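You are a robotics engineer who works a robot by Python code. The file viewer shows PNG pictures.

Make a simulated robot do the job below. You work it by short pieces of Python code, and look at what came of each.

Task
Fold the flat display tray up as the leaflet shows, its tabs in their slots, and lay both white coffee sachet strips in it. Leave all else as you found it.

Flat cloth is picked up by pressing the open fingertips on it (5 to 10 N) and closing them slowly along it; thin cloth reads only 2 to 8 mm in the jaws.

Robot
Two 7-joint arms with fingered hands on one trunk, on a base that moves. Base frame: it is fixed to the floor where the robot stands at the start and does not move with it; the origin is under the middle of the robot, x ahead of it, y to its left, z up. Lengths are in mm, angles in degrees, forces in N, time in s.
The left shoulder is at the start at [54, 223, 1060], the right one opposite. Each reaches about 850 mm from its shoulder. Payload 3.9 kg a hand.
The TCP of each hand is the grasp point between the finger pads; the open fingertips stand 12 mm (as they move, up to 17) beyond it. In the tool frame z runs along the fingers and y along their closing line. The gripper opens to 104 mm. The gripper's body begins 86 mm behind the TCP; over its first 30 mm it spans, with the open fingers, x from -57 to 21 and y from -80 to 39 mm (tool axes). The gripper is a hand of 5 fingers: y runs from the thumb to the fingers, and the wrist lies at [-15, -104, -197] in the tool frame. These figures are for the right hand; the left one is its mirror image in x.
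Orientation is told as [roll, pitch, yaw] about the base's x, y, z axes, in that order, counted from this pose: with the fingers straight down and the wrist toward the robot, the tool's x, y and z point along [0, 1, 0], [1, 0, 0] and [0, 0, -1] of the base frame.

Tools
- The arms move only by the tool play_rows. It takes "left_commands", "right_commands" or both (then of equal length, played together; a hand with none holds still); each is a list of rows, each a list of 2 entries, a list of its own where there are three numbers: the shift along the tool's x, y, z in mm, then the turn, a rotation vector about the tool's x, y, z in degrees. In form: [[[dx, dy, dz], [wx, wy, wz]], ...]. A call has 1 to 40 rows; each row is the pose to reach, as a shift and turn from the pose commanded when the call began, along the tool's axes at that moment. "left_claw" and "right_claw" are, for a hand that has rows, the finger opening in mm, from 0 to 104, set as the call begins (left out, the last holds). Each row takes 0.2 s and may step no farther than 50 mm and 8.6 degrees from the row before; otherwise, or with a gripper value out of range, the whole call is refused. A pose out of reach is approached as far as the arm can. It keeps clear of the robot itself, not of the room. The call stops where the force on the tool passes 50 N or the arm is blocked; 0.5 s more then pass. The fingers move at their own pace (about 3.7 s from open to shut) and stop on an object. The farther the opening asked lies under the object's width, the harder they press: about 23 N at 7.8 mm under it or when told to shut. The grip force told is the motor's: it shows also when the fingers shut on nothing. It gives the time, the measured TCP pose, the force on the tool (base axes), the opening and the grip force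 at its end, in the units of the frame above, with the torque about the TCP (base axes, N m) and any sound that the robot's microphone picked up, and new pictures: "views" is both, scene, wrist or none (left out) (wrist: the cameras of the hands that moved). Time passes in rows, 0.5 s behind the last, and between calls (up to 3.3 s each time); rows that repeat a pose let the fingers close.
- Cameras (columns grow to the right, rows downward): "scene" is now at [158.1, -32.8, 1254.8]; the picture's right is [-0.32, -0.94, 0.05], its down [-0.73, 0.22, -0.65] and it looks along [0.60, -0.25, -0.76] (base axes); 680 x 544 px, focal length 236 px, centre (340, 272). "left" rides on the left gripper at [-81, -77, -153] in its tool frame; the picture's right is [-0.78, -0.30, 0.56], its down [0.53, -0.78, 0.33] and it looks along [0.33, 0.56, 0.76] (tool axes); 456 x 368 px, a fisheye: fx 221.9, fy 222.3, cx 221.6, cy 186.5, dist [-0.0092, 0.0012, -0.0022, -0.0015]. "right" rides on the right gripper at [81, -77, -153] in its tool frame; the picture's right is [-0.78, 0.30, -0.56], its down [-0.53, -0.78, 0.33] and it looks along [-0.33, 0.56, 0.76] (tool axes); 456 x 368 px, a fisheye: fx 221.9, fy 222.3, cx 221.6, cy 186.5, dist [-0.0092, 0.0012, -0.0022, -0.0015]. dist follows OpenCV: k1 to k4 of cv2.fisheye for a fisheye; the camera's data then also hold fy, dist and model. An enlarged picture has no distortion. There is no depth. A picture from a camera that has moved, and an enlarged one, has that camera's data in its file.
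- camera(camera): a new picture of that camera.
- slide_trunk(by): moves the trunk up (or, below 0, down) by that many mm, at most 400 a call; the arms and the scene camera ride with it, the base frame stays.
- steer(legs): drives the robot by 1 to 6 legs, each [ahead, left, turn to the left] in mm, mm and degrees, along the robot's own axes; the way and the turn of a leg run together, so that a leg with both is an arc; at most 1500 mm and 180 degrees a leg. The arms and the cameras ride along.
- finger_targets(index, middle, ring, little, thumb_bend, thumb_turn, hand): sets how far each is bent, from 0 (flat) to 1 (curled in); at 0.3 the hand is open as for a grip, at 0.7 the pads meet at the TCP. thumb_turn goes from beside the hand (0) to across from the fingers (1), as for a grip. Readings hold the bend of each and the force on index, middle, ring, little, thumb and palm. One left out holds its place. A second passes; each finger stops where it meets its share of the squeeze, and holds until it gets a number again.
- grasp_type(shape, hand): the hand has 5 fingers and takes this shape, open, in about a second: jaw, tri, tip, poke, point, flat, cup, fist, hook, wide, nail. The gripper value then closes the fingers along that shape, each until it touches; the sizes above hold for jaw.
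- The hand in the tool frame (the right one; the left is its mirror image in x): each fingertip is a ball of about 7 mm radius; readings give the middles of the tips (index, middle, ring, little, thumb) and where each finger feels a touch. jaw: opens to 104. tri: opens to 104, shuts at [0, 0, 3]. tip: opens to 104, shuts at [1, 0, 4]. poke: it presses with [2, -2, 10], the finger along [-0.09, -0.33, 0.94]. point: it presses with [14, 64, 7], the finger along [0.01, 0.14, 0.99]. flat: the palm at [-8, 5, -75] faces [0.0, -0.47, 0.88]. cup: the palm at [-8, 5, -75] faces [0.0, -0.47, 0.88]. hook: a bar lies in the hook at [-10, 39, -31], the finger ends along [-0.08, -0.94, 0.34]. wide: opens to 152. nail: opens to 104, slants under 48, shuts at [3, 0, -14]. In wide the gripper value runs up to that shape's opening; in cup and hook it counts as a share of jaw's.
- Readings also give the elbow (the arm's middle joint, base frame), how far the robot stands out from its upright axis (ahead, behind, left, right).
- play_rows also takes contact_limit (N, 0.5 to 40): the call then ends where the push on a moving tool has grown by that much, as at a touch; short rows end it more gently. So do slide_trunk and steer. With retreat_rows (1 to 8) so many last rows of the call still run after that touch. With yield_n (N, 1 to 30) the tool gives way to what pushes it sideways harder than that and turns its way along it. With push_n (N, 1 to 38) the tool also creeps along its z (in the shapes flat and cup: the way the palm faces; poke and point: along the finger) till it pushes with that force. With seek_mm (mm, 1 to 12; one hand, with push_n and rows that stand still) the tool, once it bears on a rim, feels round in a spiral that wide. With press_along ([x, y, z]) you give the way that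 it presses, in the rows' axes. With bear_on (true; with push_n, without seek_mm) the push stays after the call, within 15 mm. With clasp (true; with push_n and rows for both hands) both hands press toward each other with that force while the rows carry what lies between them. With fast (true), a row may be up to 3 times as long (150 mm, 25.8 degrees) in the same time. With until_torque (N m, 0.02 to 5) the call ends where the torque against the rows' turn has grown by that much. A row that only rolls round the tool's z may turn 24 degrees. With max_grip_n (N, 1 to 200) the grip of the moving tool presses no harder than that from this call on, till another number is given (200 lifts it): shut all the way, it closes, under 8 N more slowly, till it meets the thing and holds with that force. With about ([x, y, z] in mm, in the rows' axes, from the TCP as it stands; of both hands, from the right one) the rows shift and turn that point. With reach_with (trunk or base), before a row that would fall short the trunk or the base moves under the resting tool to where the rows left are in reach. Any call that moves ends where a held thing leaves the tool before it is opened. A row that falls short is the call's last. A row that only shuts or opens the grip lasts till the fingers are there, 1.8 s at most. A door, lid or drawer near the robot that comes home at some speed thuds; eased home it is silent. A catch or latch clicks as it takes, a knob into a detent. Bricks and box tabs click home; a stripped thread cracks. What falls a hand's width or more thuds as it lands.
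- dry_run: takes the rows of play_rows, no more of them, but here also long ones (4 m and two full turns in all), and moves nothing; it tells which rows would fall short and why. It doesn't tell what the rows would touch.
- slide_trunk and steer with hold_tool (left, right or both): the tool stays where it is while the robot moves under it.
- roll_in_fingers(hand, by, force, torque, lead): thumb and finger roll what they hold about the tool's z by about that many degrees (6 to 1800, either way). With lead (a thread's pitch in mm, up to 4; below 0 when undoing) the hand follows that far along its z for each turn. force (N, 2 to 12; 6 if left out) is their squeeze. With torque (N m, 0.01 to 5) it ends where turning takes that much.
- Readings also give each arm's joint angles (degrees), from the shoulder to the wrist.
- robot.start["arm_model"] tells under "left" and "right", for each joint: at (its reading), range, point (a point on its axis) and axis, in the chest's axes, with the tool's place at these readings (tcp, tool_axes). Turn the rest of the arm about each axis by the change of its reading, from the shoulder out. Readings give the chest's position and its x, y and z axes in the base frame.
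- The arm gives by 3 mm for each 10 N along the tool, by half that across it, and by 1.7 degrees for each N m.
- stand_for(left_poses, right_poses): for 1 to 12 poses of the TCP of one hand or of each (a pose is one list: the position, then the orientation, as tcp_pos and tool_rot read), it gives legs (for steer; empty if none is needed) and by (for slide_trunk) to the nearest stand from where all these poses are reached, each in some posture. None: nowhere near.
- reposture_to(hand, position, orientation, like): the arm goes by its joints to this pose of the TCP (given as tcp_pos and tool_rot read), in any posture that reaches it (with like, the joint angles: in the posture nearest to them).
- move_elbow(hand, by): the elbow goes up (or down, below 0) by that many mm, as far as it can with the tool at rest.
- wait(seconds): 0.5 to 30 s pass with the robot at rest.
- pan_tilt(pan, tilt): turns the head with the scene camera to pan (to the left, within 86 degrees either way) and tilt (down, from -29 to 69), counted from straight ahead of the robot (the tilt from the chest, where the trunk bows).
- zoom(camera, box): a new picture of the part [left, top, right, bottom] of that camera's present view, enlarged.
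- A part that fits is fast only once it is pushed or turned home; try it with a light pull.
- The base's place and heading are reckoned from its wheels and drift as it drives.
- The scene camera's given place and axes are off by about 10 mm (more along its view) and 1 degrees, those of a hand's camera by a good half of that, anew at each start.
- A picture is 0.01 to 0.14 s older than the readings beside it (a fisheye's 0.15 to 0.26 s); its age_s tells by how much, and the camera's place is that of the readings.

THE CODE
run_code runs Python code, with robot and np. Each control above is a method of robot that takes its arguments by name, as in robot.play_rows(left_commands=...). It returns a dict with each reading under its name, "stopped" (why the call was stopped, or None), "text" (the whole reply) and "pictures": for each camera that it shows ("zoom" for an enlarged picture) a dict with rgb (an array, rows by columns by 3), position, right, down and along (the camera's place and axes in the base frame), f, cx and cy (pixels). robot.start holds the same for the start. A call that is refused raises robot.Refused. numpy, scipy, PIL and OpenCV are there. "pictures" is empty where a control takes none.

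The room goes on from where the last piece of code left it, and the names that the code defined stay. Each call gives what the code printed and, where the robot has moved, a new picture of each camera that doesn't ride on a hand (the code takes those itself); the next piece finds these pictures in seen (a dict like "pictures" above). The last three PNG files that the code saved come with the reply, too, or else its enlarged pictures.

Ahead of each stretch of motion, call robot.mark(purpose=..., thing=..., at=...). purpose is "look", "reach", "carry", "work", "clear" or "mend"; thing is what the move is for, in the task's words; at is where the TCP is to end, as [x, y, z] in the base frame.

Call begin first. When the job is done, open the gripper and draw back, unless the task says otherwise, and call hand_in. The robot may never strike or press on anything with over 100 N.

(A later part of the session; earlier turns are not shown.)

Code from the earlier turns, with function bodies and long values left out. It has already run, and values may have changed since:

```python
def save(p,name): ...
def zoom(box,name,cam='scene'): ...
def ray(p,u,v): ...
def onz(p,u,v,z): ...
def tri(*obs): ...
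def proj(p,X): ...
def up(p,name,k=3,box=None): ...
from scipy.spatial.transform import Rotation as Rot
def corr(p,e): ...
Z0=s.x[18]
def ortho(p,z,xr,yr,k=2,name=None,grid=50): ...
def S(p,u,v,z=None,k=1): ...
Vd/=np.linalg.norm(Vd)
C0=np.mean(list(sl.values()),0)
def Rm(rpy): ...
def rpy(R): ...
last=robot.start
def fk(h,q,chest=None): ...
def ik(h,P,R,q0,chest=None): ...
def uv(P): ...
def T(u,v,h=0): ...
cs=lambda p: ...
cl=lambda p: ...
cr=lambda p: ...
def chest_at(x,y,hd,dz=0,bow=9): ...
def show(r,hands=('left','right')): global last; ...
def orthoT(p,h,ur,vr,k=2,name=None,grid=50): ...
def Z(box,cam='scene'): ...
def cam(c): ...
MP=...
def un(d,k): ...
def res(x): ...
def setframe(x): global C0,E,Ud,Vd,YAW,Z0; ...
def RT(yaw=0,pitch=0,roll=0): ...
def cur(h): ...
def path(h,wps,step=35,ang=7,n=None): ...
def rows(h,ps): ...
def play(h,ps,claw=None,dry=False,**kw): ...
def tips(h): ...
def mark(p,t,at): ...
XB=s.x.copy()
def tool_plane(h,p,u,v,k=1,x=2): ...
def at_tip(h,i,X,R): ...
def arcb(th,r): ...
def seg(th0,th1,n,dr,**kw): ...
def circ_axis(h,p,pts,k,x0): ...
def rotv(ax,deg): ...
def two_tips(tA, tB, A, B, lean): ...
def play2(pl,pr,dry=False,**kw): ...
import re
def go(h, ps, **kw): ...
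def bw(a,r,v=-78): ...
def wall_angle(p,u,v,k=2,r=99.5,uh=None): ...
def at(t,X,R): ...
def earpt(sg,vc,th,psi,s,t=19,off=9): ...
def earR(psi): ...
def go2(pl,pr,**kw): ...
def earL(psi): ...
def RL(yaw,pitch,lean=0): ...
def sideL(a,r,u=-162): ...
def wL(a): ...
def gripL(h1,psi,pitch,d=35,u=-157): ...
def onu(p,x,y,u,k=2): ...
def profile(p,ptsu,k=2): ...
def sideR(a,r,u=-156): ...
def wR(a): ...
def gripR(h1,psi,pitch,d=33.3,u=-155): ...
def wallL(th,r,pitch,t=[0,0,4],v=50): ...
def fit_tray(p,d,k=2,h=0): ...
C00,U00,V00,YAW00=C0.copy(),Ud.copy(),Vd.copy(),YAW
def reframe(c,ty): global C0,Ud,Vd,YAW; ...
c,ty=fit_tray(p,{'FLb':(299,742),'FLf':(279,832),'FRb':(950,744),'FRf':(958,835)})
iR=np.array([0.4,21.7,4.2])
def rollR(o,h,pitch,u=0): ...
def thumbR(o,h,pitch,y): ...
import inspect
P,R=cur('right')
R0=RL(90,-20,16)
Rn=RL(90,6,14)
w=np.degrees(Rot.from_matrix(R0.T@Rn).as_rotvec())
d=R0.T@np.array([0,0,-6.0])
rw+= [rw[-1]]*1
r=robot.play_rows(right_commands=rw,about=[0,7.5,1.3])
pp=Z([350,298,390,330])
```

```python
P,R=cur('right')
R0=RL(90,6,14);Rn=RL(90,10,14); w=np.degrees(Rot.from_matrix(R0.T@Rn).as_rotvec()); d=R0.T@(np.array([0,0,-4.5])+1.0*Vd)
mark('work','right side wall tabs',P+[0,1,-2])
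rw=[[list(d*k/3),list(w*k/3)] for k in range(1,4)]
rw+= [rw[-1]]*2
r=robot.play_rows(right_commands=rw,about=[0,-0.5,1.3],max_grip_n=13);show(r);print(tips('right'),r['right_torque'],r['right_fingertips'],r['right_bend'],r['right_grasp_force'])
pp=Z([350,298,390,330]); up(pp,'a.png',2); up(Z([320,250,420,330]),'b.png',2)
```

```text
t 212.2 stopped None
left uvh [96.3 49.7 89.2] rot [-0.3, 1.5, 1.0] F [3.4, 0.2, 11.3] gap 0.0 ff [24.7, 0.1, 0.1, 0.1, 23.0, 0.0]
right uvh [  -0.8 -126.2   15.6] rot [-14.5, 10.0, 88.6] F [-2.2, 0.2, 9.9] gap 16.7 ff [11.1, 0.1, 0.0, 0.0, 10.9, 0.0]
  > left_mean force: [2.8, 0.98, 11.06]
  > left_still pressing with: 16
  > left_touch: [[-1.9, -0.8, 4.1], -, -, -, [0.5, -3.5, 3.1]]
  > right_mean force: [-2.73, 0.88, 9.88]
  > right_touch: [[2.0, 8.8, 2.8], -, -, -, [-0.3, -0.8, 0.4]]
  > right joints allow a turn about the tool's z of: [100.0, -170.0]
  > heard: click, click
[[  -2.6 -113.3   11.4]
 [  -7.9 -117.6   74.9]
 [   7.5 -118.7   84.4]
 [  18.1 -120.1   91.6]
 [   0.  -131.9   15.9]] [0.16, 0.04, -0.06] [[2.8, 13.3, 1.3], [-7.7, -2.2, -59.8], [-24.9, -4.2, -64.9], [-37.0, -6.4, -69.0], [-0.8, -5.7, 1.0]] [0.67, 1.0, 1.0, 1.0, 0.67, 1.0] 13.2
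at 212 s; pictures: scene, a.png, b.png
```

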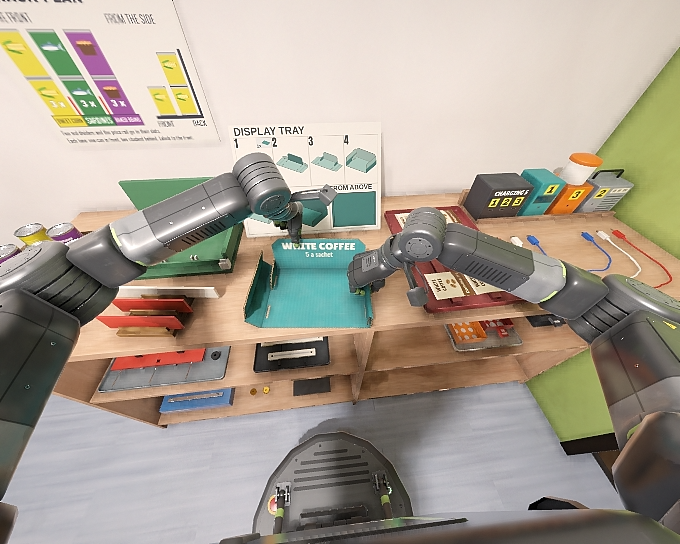

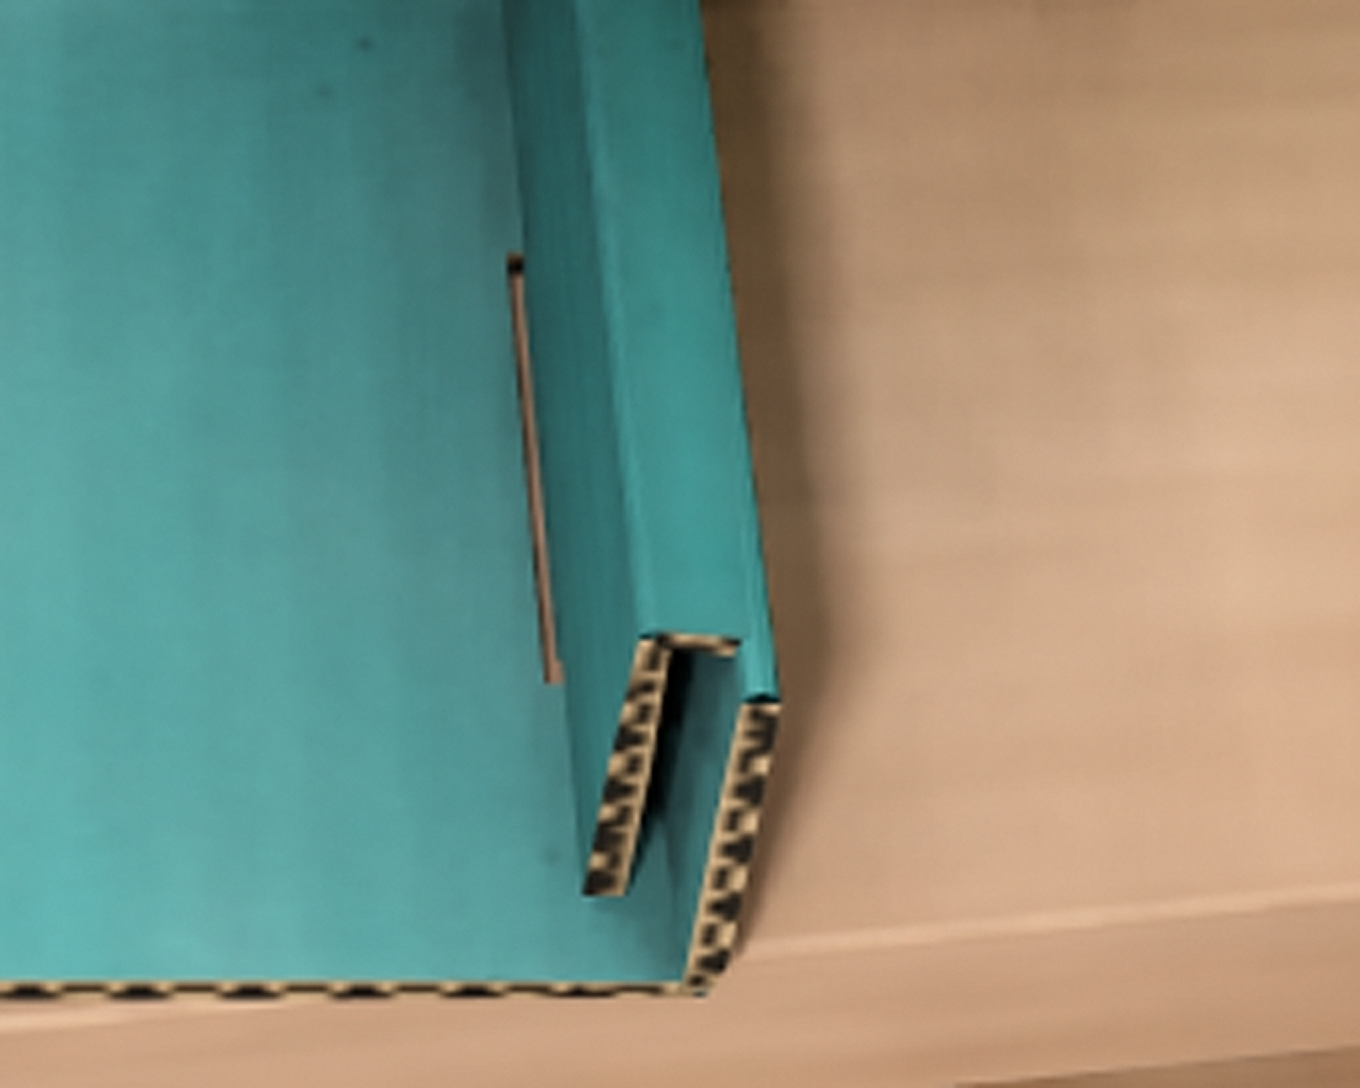

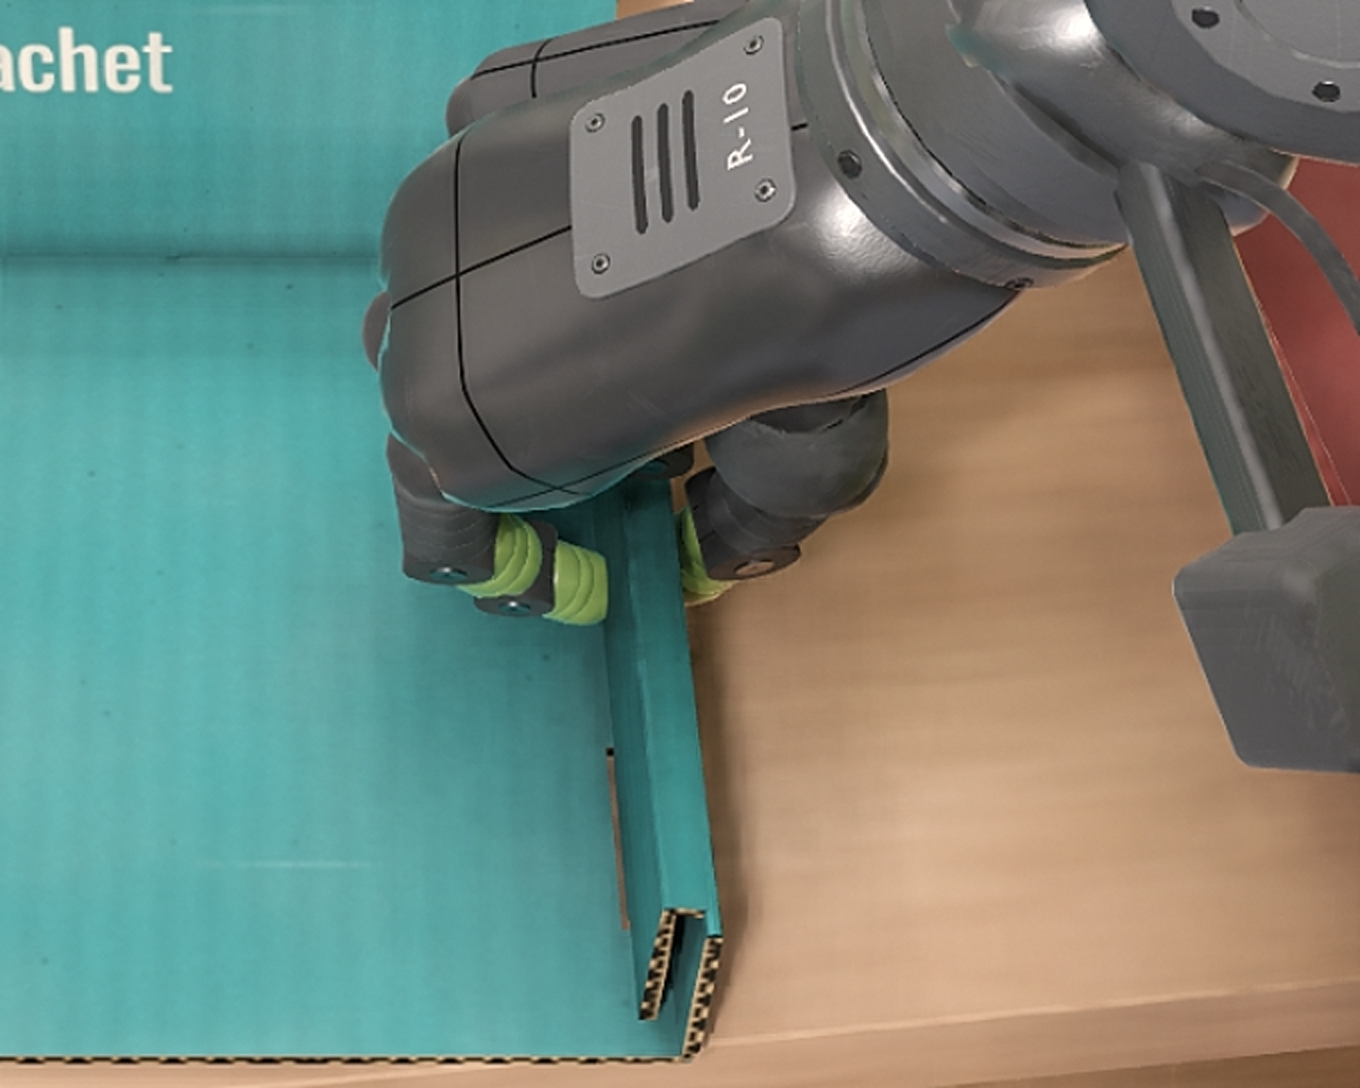

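```python
print(MP)
pw=Z([225,205,395,341]); up(pw,'a.png',2)
pl_=Z([235,290,285,330]); up(pl_,'b.png',2)
up(Z([90,170,290,350]),'c.png',2)
```

```text
{'FLc': (-83.5, 208.2), 'FLb': (-29, 114.8), 'FLf': (-65.7, 114.8), 'BLb': (65.6, 114.8), 'BLf': (29, 114.8), 'BRb': (65.6, -114.8), 'BRf': (29, -114.8), 'FRb': (-29, -114.8), 'FRf': (-65.7, -114.8), 'FRc': (-83.5, -208.2), 'BRc': (83.3, -208), 'BLc': (83.3, 208), 'TL': (188.3, 98), 'TR': (188.3, -98), 'eR': (128, -118.3), 'eL': (128, 118.3)}
at 212 s; pictures: a.png, b.png, c.png
```

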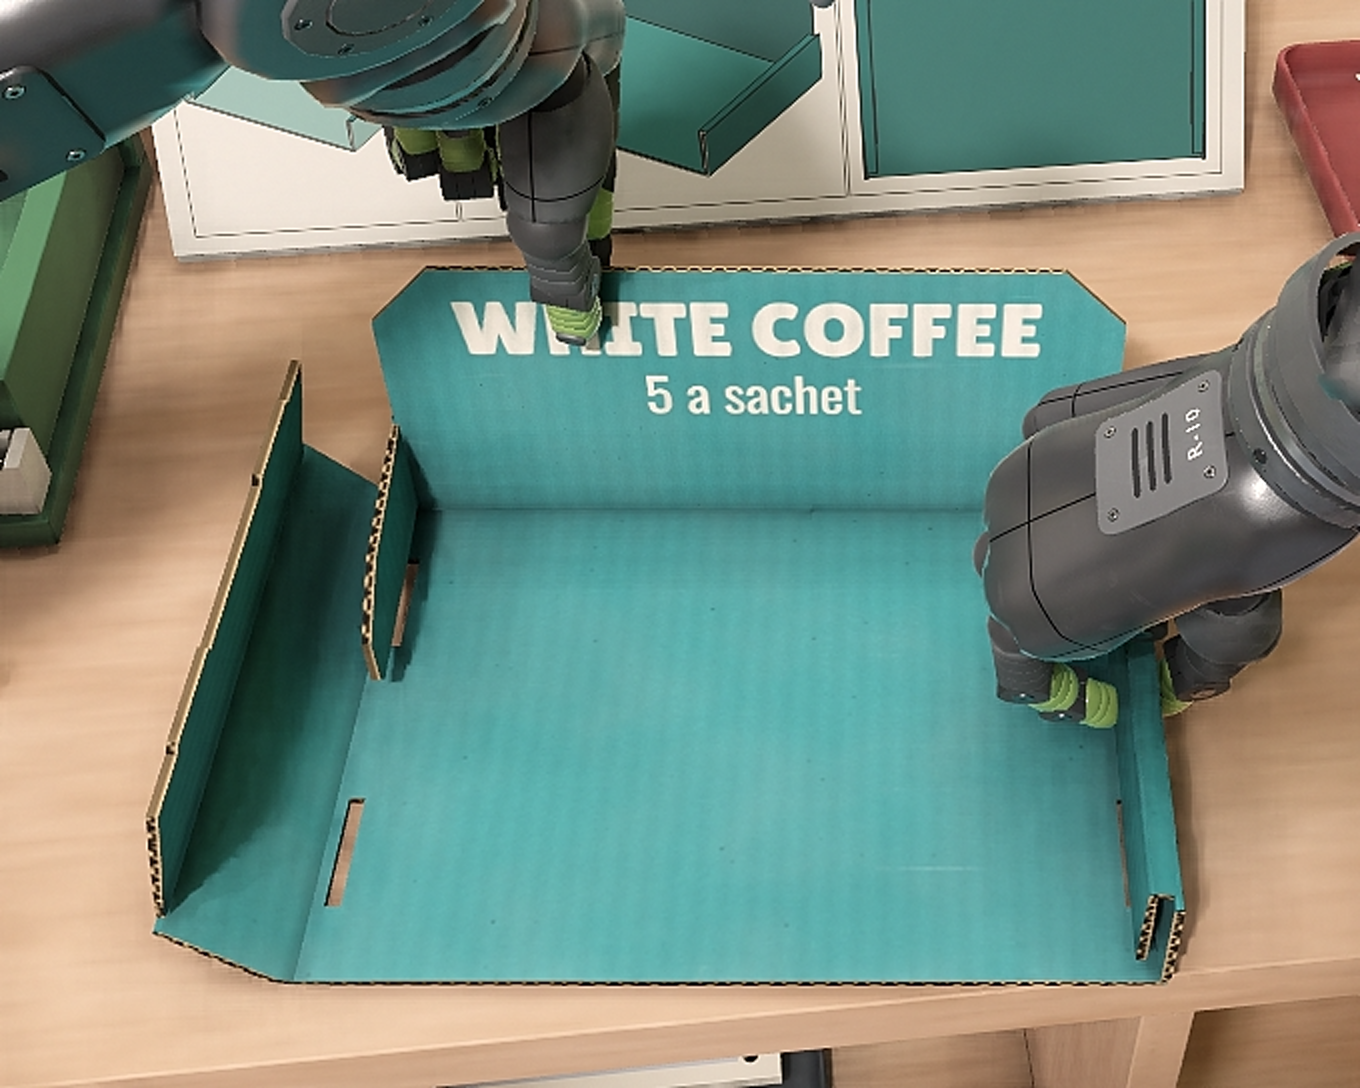

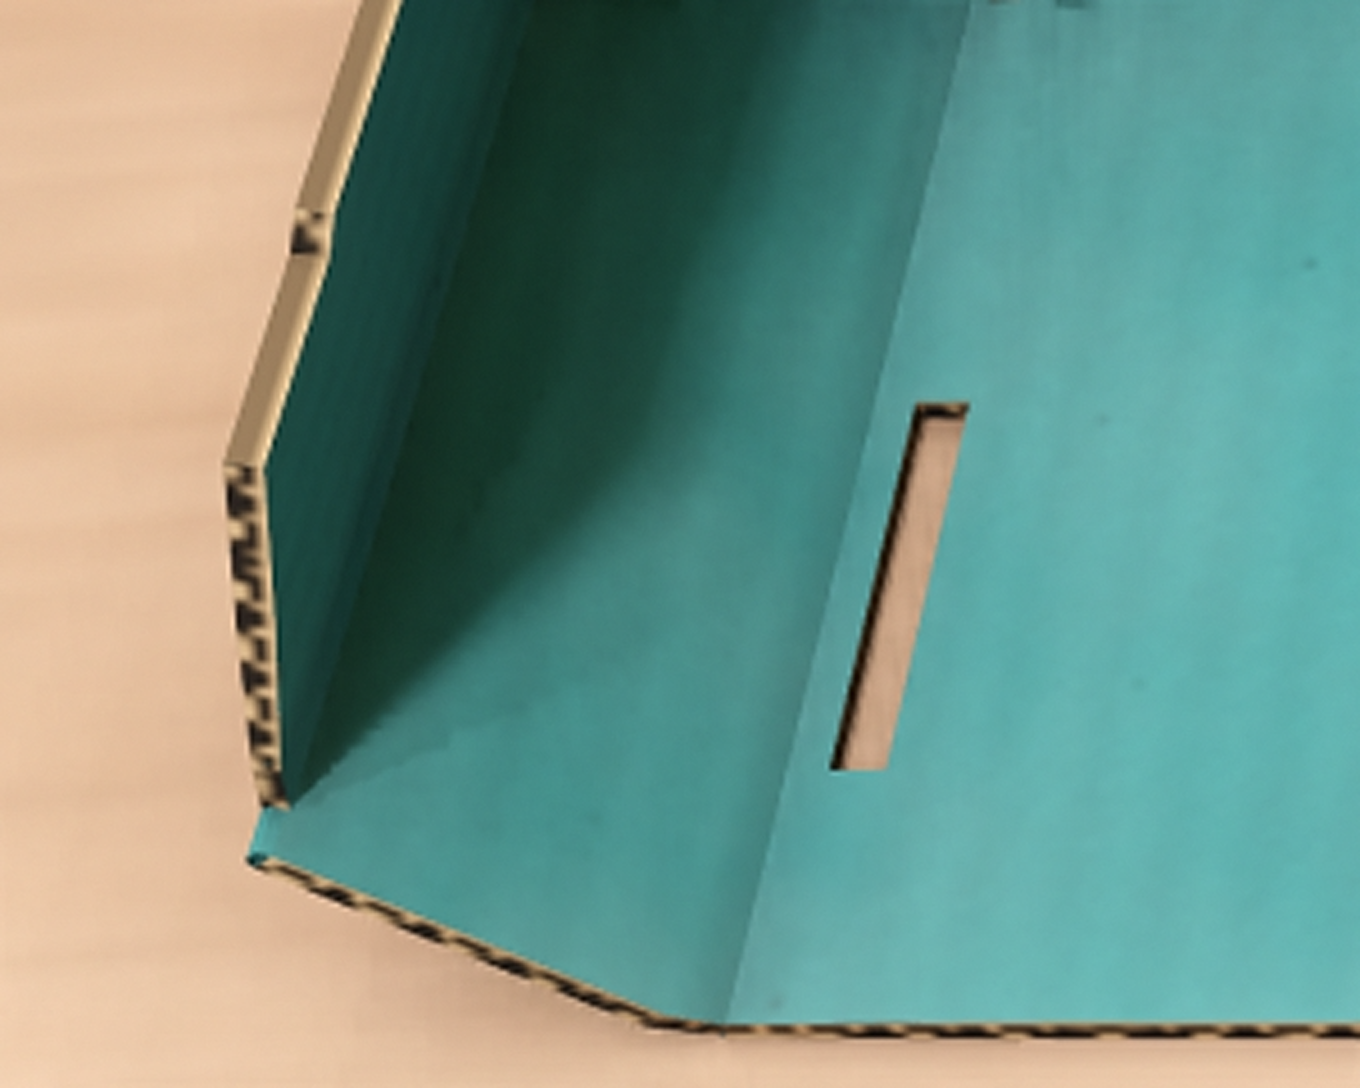

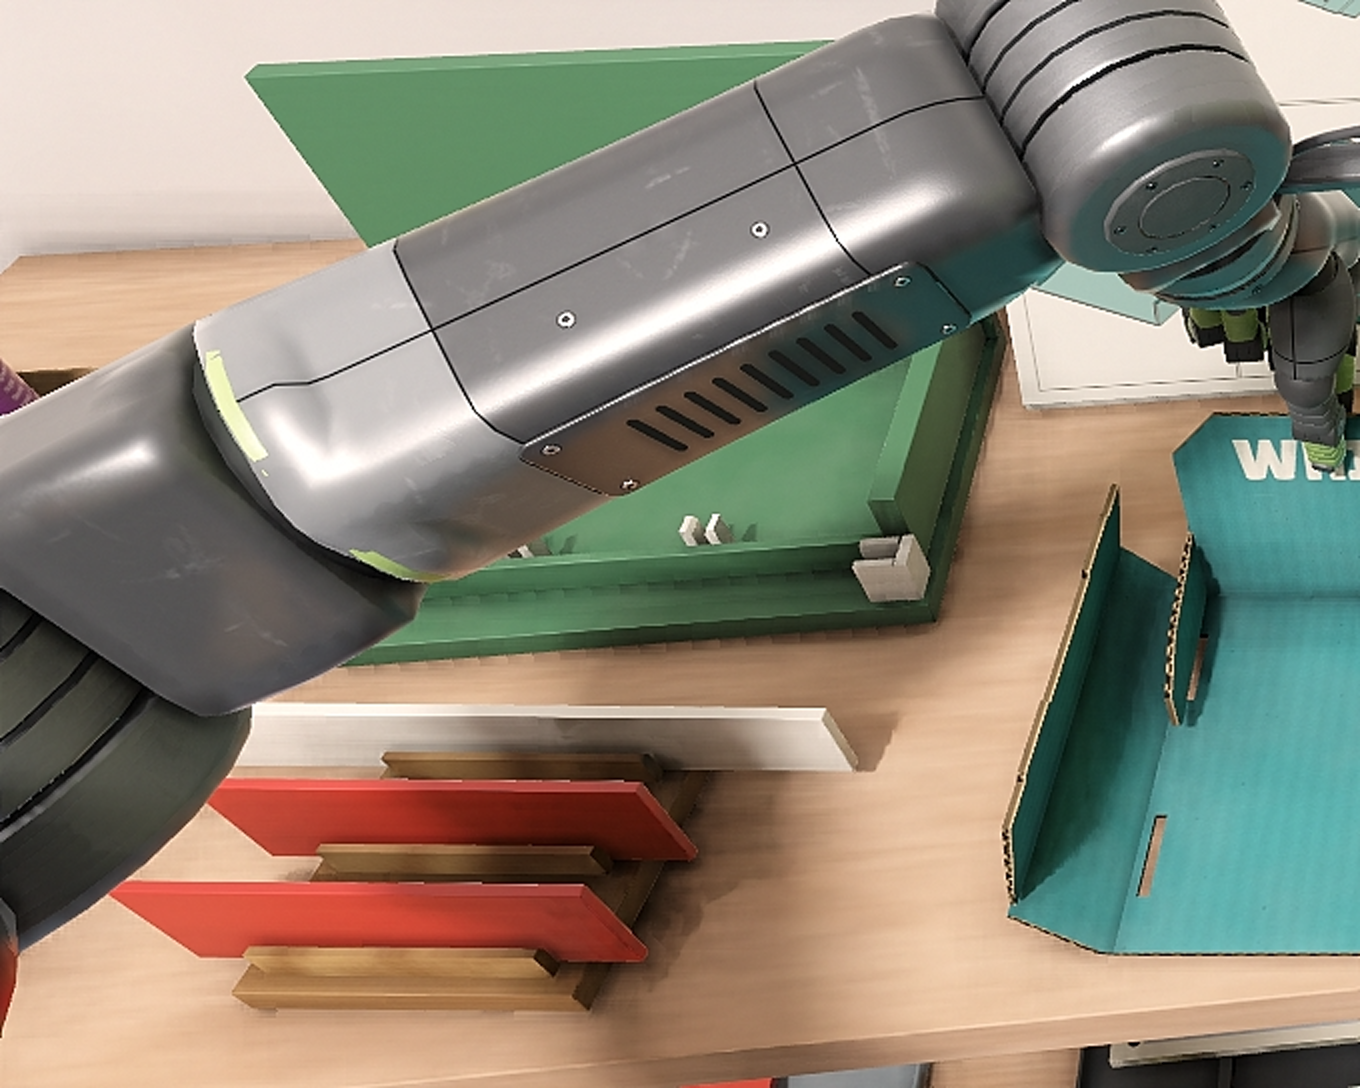

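```python
MP.update({'FRbi':(-29,-112.5),'FRfi':(-65.7,-112.5)})
c,ty=fit_tray(pw,{'FLb':(356,799),'FLf':(333,906),'BLb':(412,562),'FRbi':(1116,801),'FRfi':(1124,906)})
reframe(c,ty);print(C0,YAW,C00,YAW00)
dY=YAW00-YAW;Rz=rotv(np.array([0,0,1.]),dY);Cn=np.array([C00[0]-3,C00[1]-4,Z0])
def mv(h,dz):
    P,R=cur(h);return (Cn+Rz@(P-T(0,0,0))+[0,0,dz],Rz@R)
EL,ER=mv('left',2.5),mv('right',0)
mark('carry','display tray',ER[0])
r=go2(path('left',[EL],n=5),path('right',[ER],n=5))
pw=Z([225,195,395,331]); up(pw,'a.png',2)
```

```text
Traceback (most recent call last):
  File "code84", line 2, in <module>
    c,ty=fit_tray(pw,{'FLb':(356,799),'FLf':(333,906),'BLb':(412,562),'FRbi':(1116,801),'FRfi':(1124,906)})
         ~~~~~~~~^^^^^^^^^^^^^^^^^^^^^^^^^^^^^^^^^^^^^^^^^^^^^^^^^^^^^^^^^^^^^^^^^^^^^^^^^^^^^^^^^^^^^^^^^^
  File "code64", line 3, in fit_tray
    A=np.array([MP[n] for n in d])*1.003;B=np.array([uv(S(p,*q,k=k,z=Z0+h))[:2] for q in d.values()])
                                                        ~^^^^^^^^^^^^^^^^^
  File "code7", line 3, in S
    return onz(corr(p,E['scene']),(u+.5)/k-.5,(v+.5)/k-.5,Z0 if z is None else z)
                      ~^^^^^^^^^
TypeError: tuple indices must be integers or slices, not str
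at 212 s; pictures: none, as the robot has not moved
```

```python
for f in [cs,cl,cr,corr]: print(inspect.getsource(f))
import linecache,gc
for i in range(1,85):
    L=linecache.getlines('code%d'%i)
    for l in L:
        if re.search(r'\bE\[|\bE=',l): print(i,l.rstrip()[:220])
for o in gc.get_objects():
    if isinstance(o,dict) and 'scene' in o and isinstance(o['scene'],np.ndarray): print(o)
```

```text
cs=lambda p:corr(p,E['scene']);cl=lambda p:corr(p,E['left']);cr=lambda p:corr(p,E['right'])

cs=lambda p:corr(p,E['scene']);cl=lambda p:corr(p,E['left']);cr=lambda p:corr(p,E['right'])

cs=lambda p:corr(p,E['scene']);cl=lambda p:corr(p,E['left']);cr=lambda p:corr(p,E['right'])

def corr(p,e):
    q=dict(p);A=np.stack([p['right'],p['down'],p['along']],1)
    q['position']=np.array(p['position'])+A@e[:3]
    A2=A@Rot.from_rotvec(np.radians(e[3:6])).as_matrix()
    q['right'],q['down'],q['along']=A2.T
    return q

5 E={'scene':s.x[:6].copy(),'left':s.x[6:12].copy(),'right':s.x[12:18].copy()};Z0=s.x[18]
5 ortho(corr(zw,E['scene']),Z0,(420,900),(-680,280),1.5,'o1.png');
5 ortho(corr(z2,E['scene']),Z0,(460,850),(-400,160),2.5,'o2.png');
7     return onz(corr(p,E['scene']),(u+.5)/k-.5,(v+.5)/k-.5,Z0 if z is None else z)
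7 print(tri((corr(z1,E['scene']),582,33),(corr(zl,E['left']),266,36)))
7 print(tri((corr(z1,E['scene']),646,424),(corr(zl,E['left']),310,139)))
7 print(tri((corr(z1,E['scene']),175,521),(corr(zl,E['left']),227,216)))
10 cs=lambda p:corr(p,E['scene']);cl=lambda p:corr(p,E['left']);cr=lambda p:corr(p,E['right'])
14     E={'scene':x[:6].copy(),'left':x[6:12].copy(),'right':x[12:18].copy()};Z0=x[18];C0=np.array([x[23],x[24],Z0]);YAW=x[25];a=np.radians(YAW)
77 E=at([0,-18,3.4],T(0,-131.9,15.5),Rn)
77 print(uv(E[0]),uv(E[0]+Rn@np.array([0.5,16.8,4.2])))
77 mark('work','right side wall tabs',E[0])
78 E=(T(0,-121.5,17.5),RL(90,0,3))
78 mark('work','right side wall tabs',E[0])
at 212 s; pictures: none, as the robot has not moved
```

```python
E={'scene':XB[:6].copy(),'left':XB[6:12].copy(),'right':XB[12:18].copy()}
c,ty=fit_tray(pw,{'FLb':(356,799),'FLf':(333,906),'BLb':(412,562),'FRbi':(1116,801),'FRfi':(1124,906)})
assert np.linalg.norm(c)<8 and abs(ty)<2
reframe(c,ty);print(C0,YAW,C00,YAW00)
dY=YAW00-YAW;Rz_=rotv(np.array([0,0,1.]),dY);Cn=np.array([C00[0]-3,C00[1]-4,Z0])
def mv(h,dz):
    P,R=cur(h);return (Cn+Rz_@(P-T(0,0,0))+[0,0,dz],Rz_@R)
EL,ER=mv('left',2.5),mv('right',0)
mark('carry','display tray',ER[0])
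r=go2(path('left',[EL],n=5),path('right',[ER],n=5))
pw=Z([225,195,395,331]); up(pw,'a.png',2)
```

```text
centre [-3.  -2.2] yaw 0.18 res [[-0.2, -0.3], [-0.5, 0.1], [0.9, 0.5], [0.3, 0.1], [-0.5, -0.4]]
[ 562.2 -120.6  851.9] 1.4181753257114944 [ 601.2 -116.9  851.9] 5.670533004003111
t 213.7 stopped None
left uvh [129.7  56.9  89.8] rot [-0.4, 2.1, 5.0] F [-2.2, 1.6, 8.1] gap 0.0 ff [21.1, 0.1, 0.0, 0.0, 24.6, 0.0]
right uvh [  45.2 -125.8   15.2] rot [-14.4, 9.7, 92.9] F [-3.0, -1.1, 8.3] gap 16.4 ff [9.6, 0.1, 0.1, 0.0, 10.9, 0.0]
  > left_touch: [[-1.9, -1.3, 4.1], -, -, -, [0.5, -4.6, 2.9]]
  > right_touch: [[2.3, 7.8, 2.5], -, -, -, [0.0, -0.6, 0.5]]
  > left joints allow a turn about the tool's z of: [110.0, -90.0]
  > right joints allow a turn about the tool's z of: [120.0, -160.0]
at 214 s; pictures: scene, a.png
```

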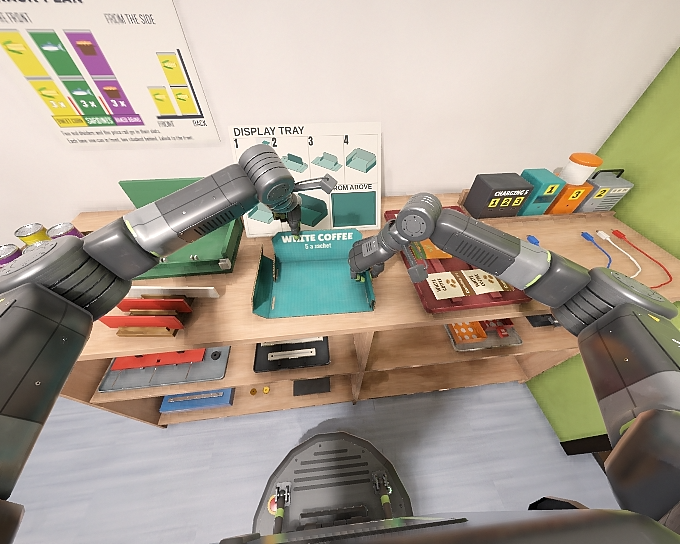

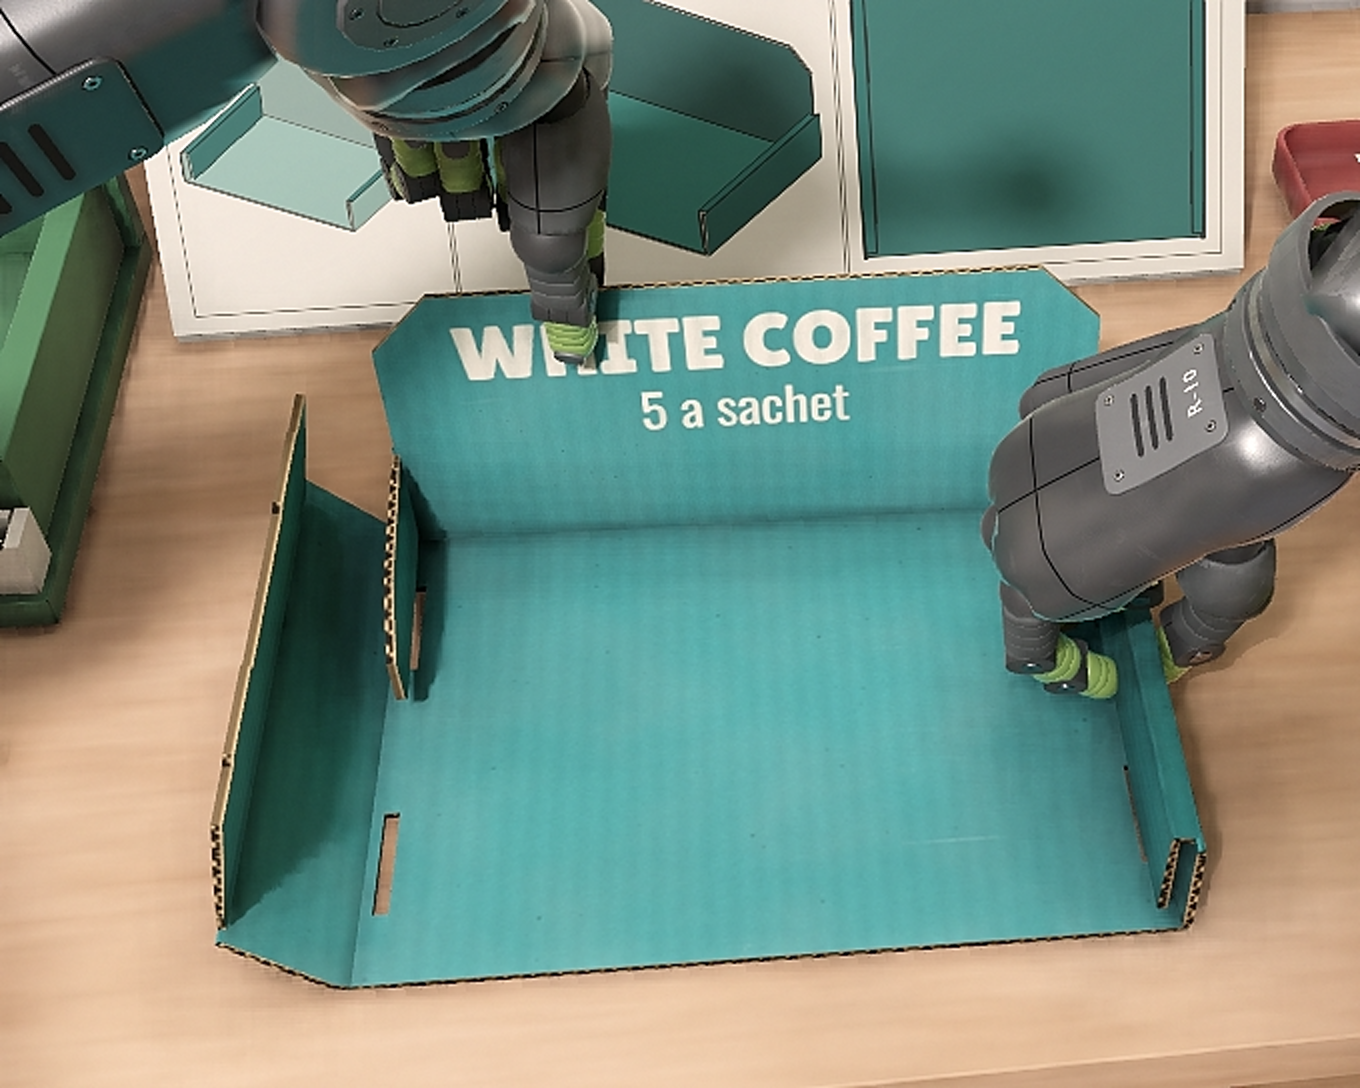

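```python
c,ty=fit_tray(pw,{'FLb':(392,814),'FLf':(380,914),'BLb':(421,587),'FRbi':(1124,765),'FRfi':(1142,862)})
reframe(c,ty);print(C0,YAW)
profile(cs(pw),[(350,984,-89.7),(222,941,-91.3),(227,926,-86.5),(222,825,-83.7),(211,825,-83.7)])
iL=np.array([0.4,21.7,4.2]);print(iR)
LN=10
def rollL(o,h,pitch,u=0,ln=None): return at(iL,T(u,121.8+o,h),RL(-90,pitch,LN if ln is None else ln))
def thumbL(o,h,pitch,y,ln=None): return at([0,y,3.6],T(0,121.8+o,h),RL(-90,pitch,LN if ln is None else ln))
P,R=cur('left');print(uv(P))
wA=[(P+[0,0,30],R),(T(45,115,122),RL(-45,-10,5)),rollL(44,100,-22),rollL(44,63,-24)]
psA=path('left',wA,step=30,ang=7.5);print(len(psA));play('left',psA,dry=True)
keys=[rollL(35,62,-27),rollL(18,65,-27),rollL(.6,63,-27),rollL(-13.7,57.4,-27),rollL(-25.9,52.6,-27),rollL(-33.5,46.2,-23),thumbL(9.5,21,-1,-18.5),thumbL(10,15.5,10,-18),(T(0,128,17),RL(-90,-20,16))]
play('left',wA+keys,dry=True)
for P_,R_ in psA+keys: print(uv(P_+R_@iL),uv(P_+R_@np.array([0,-22.5,3.6])),uv(P_+R_@np.array([-81,-77,-153])),uv(P_+R_@np.array([0,-50,-45])))
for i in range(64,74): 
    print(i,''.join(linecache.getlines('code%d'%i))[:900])
```

```text
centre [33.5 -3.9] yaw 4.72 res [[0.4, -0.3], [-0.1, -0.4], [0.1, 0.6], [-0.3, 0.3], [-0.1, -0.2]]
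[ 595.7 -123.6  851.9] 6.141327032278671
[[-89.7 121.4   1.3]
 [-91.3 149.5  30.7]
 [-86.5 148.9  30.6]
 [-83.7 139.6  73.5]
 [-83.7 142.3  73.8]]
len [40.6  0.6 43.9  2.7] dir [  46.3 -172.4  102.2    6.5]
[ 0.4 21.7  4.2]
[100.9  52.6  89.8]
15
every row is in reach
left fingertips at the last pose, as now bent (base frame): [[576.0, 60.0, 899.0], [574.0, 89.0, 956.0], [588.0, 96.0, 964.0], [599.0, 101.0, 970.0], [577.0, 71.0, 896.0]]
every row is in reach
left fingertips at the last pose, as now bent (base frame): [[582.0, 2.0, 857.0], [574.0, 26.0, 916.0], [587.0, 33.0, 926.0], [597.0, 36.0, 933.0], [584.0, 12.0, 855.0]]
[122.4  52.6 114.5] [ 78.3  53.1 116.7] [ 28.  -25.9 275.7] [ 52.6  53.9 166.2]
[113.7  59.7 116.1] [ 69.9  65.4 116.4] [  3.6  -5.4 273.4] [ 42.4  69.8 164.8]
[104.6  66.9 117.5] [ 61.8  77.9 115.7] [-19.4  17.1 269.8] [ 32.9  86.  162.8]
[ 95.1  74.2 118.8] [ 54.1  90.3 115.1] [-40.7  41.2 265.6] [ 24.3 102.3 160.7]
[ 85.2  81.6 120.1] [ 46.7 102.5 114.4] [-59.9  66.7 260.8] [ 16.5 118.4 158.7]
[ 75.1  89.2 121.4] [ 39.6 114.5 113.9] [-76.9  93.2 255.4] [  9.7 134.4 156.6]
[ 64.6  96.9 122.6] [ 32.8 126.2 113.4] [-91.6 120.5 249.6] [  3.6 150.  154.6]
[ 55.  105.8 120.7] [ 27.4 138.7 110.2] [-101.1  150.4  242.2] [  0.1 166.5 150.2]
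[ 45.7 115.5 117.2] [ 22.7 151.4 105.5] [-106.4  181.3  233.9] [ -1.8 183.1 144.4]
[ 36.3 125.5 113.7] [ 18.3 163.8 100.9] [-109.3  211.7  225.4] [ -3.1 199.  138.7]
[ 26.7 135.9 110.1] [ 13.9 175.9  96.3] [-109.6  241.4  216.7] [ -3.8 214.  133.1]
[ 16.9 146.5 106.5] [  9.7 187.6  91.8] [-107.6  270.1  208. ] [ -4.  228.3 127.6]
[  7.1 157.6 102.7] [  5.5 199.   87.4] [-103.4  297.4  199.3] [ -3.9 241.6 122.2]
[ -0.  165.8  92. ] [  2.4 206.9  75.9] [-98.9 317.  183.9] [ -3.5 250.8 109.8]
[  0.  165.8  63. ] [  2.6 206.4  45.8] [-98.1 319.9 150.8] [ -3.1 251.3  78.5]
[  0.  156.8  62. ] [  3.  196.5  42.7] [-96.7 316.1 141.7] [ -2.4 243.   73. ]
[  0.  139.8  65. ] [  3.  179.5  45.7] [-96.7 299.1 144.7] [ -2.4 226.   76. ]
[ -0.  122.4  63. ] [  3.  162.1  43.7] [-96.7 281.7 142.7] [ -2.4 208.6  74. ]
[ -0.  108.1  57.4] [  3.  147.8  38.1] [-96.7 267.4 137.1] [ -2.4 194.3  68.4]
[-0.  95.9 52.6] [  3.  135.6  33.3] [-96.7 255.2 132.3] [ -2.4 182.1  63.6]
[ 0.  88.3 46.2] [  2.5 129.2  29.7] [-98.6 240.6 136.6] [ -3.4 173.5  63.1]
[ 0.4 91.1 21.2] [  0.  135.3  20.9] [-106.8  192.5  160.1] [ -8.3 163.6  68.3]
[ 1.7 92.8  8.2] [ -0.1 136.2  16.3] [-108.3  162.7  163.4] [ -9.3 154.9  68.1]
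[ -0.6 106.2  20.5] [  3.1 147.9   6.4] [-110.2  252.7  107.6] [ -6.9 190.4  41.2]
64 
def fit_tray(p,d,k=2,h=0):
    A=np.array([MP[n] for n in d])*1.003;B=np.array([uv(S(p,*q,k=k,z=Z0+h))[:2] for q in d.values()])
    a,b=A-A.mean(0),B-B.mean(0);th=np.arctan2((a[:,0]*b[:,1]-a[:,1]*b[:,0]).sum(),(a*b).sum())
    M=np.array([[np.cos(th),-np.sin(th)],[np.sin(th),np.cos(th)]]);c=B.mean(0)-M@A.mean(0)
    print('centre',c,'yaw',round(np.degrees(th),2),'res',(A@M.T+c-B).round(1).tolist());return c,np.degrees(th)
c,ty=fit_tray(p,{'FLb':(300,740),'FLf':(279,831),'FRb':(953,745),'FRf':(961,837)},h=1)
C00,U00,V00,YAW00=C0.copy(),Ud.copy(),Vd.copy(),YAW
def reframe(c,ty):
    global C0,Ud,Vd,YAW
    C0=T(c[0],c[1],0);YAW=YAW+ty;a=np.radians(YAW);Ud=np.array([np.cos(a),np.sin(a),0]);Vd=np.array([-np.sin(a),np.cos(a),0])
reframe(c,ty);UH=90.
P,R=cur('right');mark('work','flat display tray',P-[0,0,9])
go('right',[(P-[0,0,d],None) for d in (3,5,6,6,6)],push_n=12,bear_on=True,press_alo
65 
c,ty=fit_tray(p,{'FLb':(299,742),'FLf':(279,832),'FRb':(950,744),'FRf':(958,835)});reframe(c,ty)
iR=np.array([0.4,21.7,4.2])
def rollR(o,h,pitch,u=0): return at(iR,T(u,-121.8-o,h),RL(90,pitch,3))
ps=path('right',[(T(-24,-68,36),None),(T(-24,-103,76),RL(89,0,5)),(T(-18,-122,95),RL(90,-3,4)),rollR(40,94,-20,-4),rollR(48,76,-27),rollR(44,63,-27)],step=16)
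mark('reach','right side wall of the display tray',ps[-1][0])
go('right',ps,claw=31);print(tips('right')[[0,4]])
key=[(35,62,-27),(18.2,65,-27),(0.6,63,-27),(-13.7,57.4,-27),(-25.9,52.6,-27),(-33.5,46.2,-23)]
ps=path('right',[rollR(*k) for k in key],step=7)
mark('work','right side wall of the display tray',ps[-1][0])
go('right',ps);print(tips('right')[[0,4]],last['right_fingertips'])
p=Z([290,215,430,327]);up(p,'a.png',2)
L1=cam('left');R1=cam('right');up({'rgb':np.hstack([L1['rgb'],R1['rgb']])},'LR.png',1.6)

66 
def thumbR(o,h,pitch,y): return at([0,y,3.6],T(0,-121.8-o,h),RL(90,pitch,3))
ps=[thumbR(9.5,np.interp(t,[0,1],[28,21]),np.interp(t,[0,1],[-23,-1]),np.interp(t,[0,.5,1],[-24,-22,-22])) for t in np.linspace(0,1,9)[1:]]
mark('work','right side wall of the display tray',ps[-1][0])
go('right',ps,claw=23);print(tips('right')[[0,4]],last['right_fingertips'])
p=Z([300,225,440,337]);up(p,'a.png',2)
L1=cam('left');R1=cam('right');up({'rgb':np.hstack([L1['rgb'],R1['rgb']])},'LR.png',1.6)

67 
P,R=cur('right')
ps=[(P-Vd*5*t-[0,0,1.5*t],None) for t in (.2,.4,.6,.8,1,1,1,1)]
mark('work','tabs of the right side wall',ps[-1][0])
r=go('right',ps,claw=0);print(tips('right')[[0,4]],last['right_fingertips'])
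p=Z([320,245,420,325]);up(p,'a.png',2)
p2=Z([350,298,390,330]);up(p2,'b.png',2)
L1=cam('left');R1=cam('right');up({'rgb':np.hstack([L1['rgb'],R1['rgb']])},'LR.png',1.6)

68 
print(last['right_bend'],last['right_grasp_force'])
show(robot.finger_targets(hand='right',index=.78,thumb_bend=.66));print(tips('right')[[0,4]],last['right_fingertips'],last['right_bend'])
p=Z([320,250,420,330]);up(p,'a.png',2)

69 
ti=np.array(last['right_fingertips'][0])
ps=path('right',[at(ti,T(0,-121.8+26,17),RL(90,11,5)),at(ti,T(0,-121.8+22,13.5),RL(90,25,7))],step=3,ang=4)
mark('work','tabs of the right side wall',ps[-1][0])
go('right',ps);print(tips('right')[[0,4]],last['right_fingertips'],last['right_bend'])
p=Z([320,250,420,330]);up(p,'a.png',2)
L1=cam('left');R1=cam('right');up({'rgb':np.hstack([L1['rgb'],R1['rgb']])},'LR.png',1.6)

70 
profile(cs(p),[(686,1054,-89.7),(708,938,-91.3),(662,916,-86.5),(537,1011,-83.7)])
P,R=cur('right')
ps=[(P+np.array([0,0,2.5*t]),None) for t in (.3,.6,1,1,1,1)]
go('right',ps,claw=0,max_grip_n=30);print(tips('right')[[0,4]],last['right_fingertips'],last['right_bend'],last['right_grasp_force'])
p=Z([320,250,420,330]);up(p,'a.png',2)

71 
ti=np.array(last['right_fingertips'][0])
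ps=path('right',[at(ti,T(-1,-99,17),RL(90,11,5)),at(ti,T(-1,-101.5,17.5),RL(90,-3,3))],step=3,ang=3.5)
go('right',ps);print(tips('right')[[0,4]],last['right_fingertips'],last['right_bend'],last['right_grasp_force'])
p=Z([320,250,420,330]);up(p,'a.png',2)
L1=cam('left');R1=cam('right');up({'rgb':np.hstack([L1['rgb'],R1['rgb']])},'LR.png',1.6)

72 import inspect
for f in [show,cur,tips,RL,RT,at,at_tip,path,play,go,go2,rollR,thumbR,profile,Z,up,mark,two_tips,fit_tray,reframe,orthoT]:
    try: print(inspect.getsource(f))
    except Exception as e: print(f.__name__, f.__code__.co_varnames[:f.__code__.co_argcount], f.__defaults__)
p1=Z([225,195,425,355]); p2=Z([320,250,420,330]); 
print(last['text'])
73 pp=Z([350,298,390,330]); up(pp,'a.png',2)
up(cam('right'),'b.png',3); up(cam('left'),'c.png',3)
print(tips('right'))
at 214 s; pictures: scene
```

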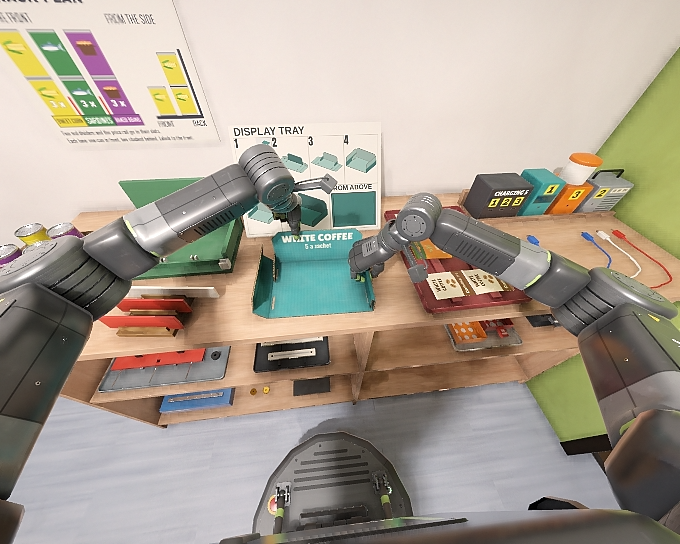

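```python
P,R=cur('left')
ps=[(P+[0,0,2],R),(P+[0,0,5],R),(P+[0,0,15],R)]+psA[:-1]+[rollL(45,74,-24),rollL(44,63,-25)]
mark('reach','left side wall of the display tray',ps[-1][0])
r=go('left',ps,claw=31,max_grip_n=200);print(tips('left')[[0,4]],last['left_fingertips'])
pw=Z([225,195,395,331]); up(pw,'a.png',2)
```

```text
t 218.8 stopped None
left uvh [  3.6 189.3  50.4] rot [11.0, -24.3, -88.4] F [-0.9, 0.1, -0.5] gap 30.6 ff [0.0, 0.0, 0.0, 0.0, 0.0, 0.0]
right uvh [   5.3 -122.6   14.5] rot [-14.5, 9.7, 92.9] F [-1.6, -2.1, 10.5] gap 15.3 ff [10.3, 0.0, 0.0, 0.1, 12.2, 0.0]
  > right_touch: [[2.4, 9.8, 4.3], -, -, -, [-1.2, -1.3, 0.0]]
  > left joints allow a turn about the tool's z of: [120.0, -50.0]
[[  2.4 166.9  56.5]
 [  5.6 208.3  38. ]] [[-0.2, 23.0, 3.7], [8.5, -4.3, -47.5], [25.0, -6.7, -55.4], [35.9, -9.5, -61.6], [-0.2, -22.5, 3.5]]
at 219 s; pictures: scene, a.png
```

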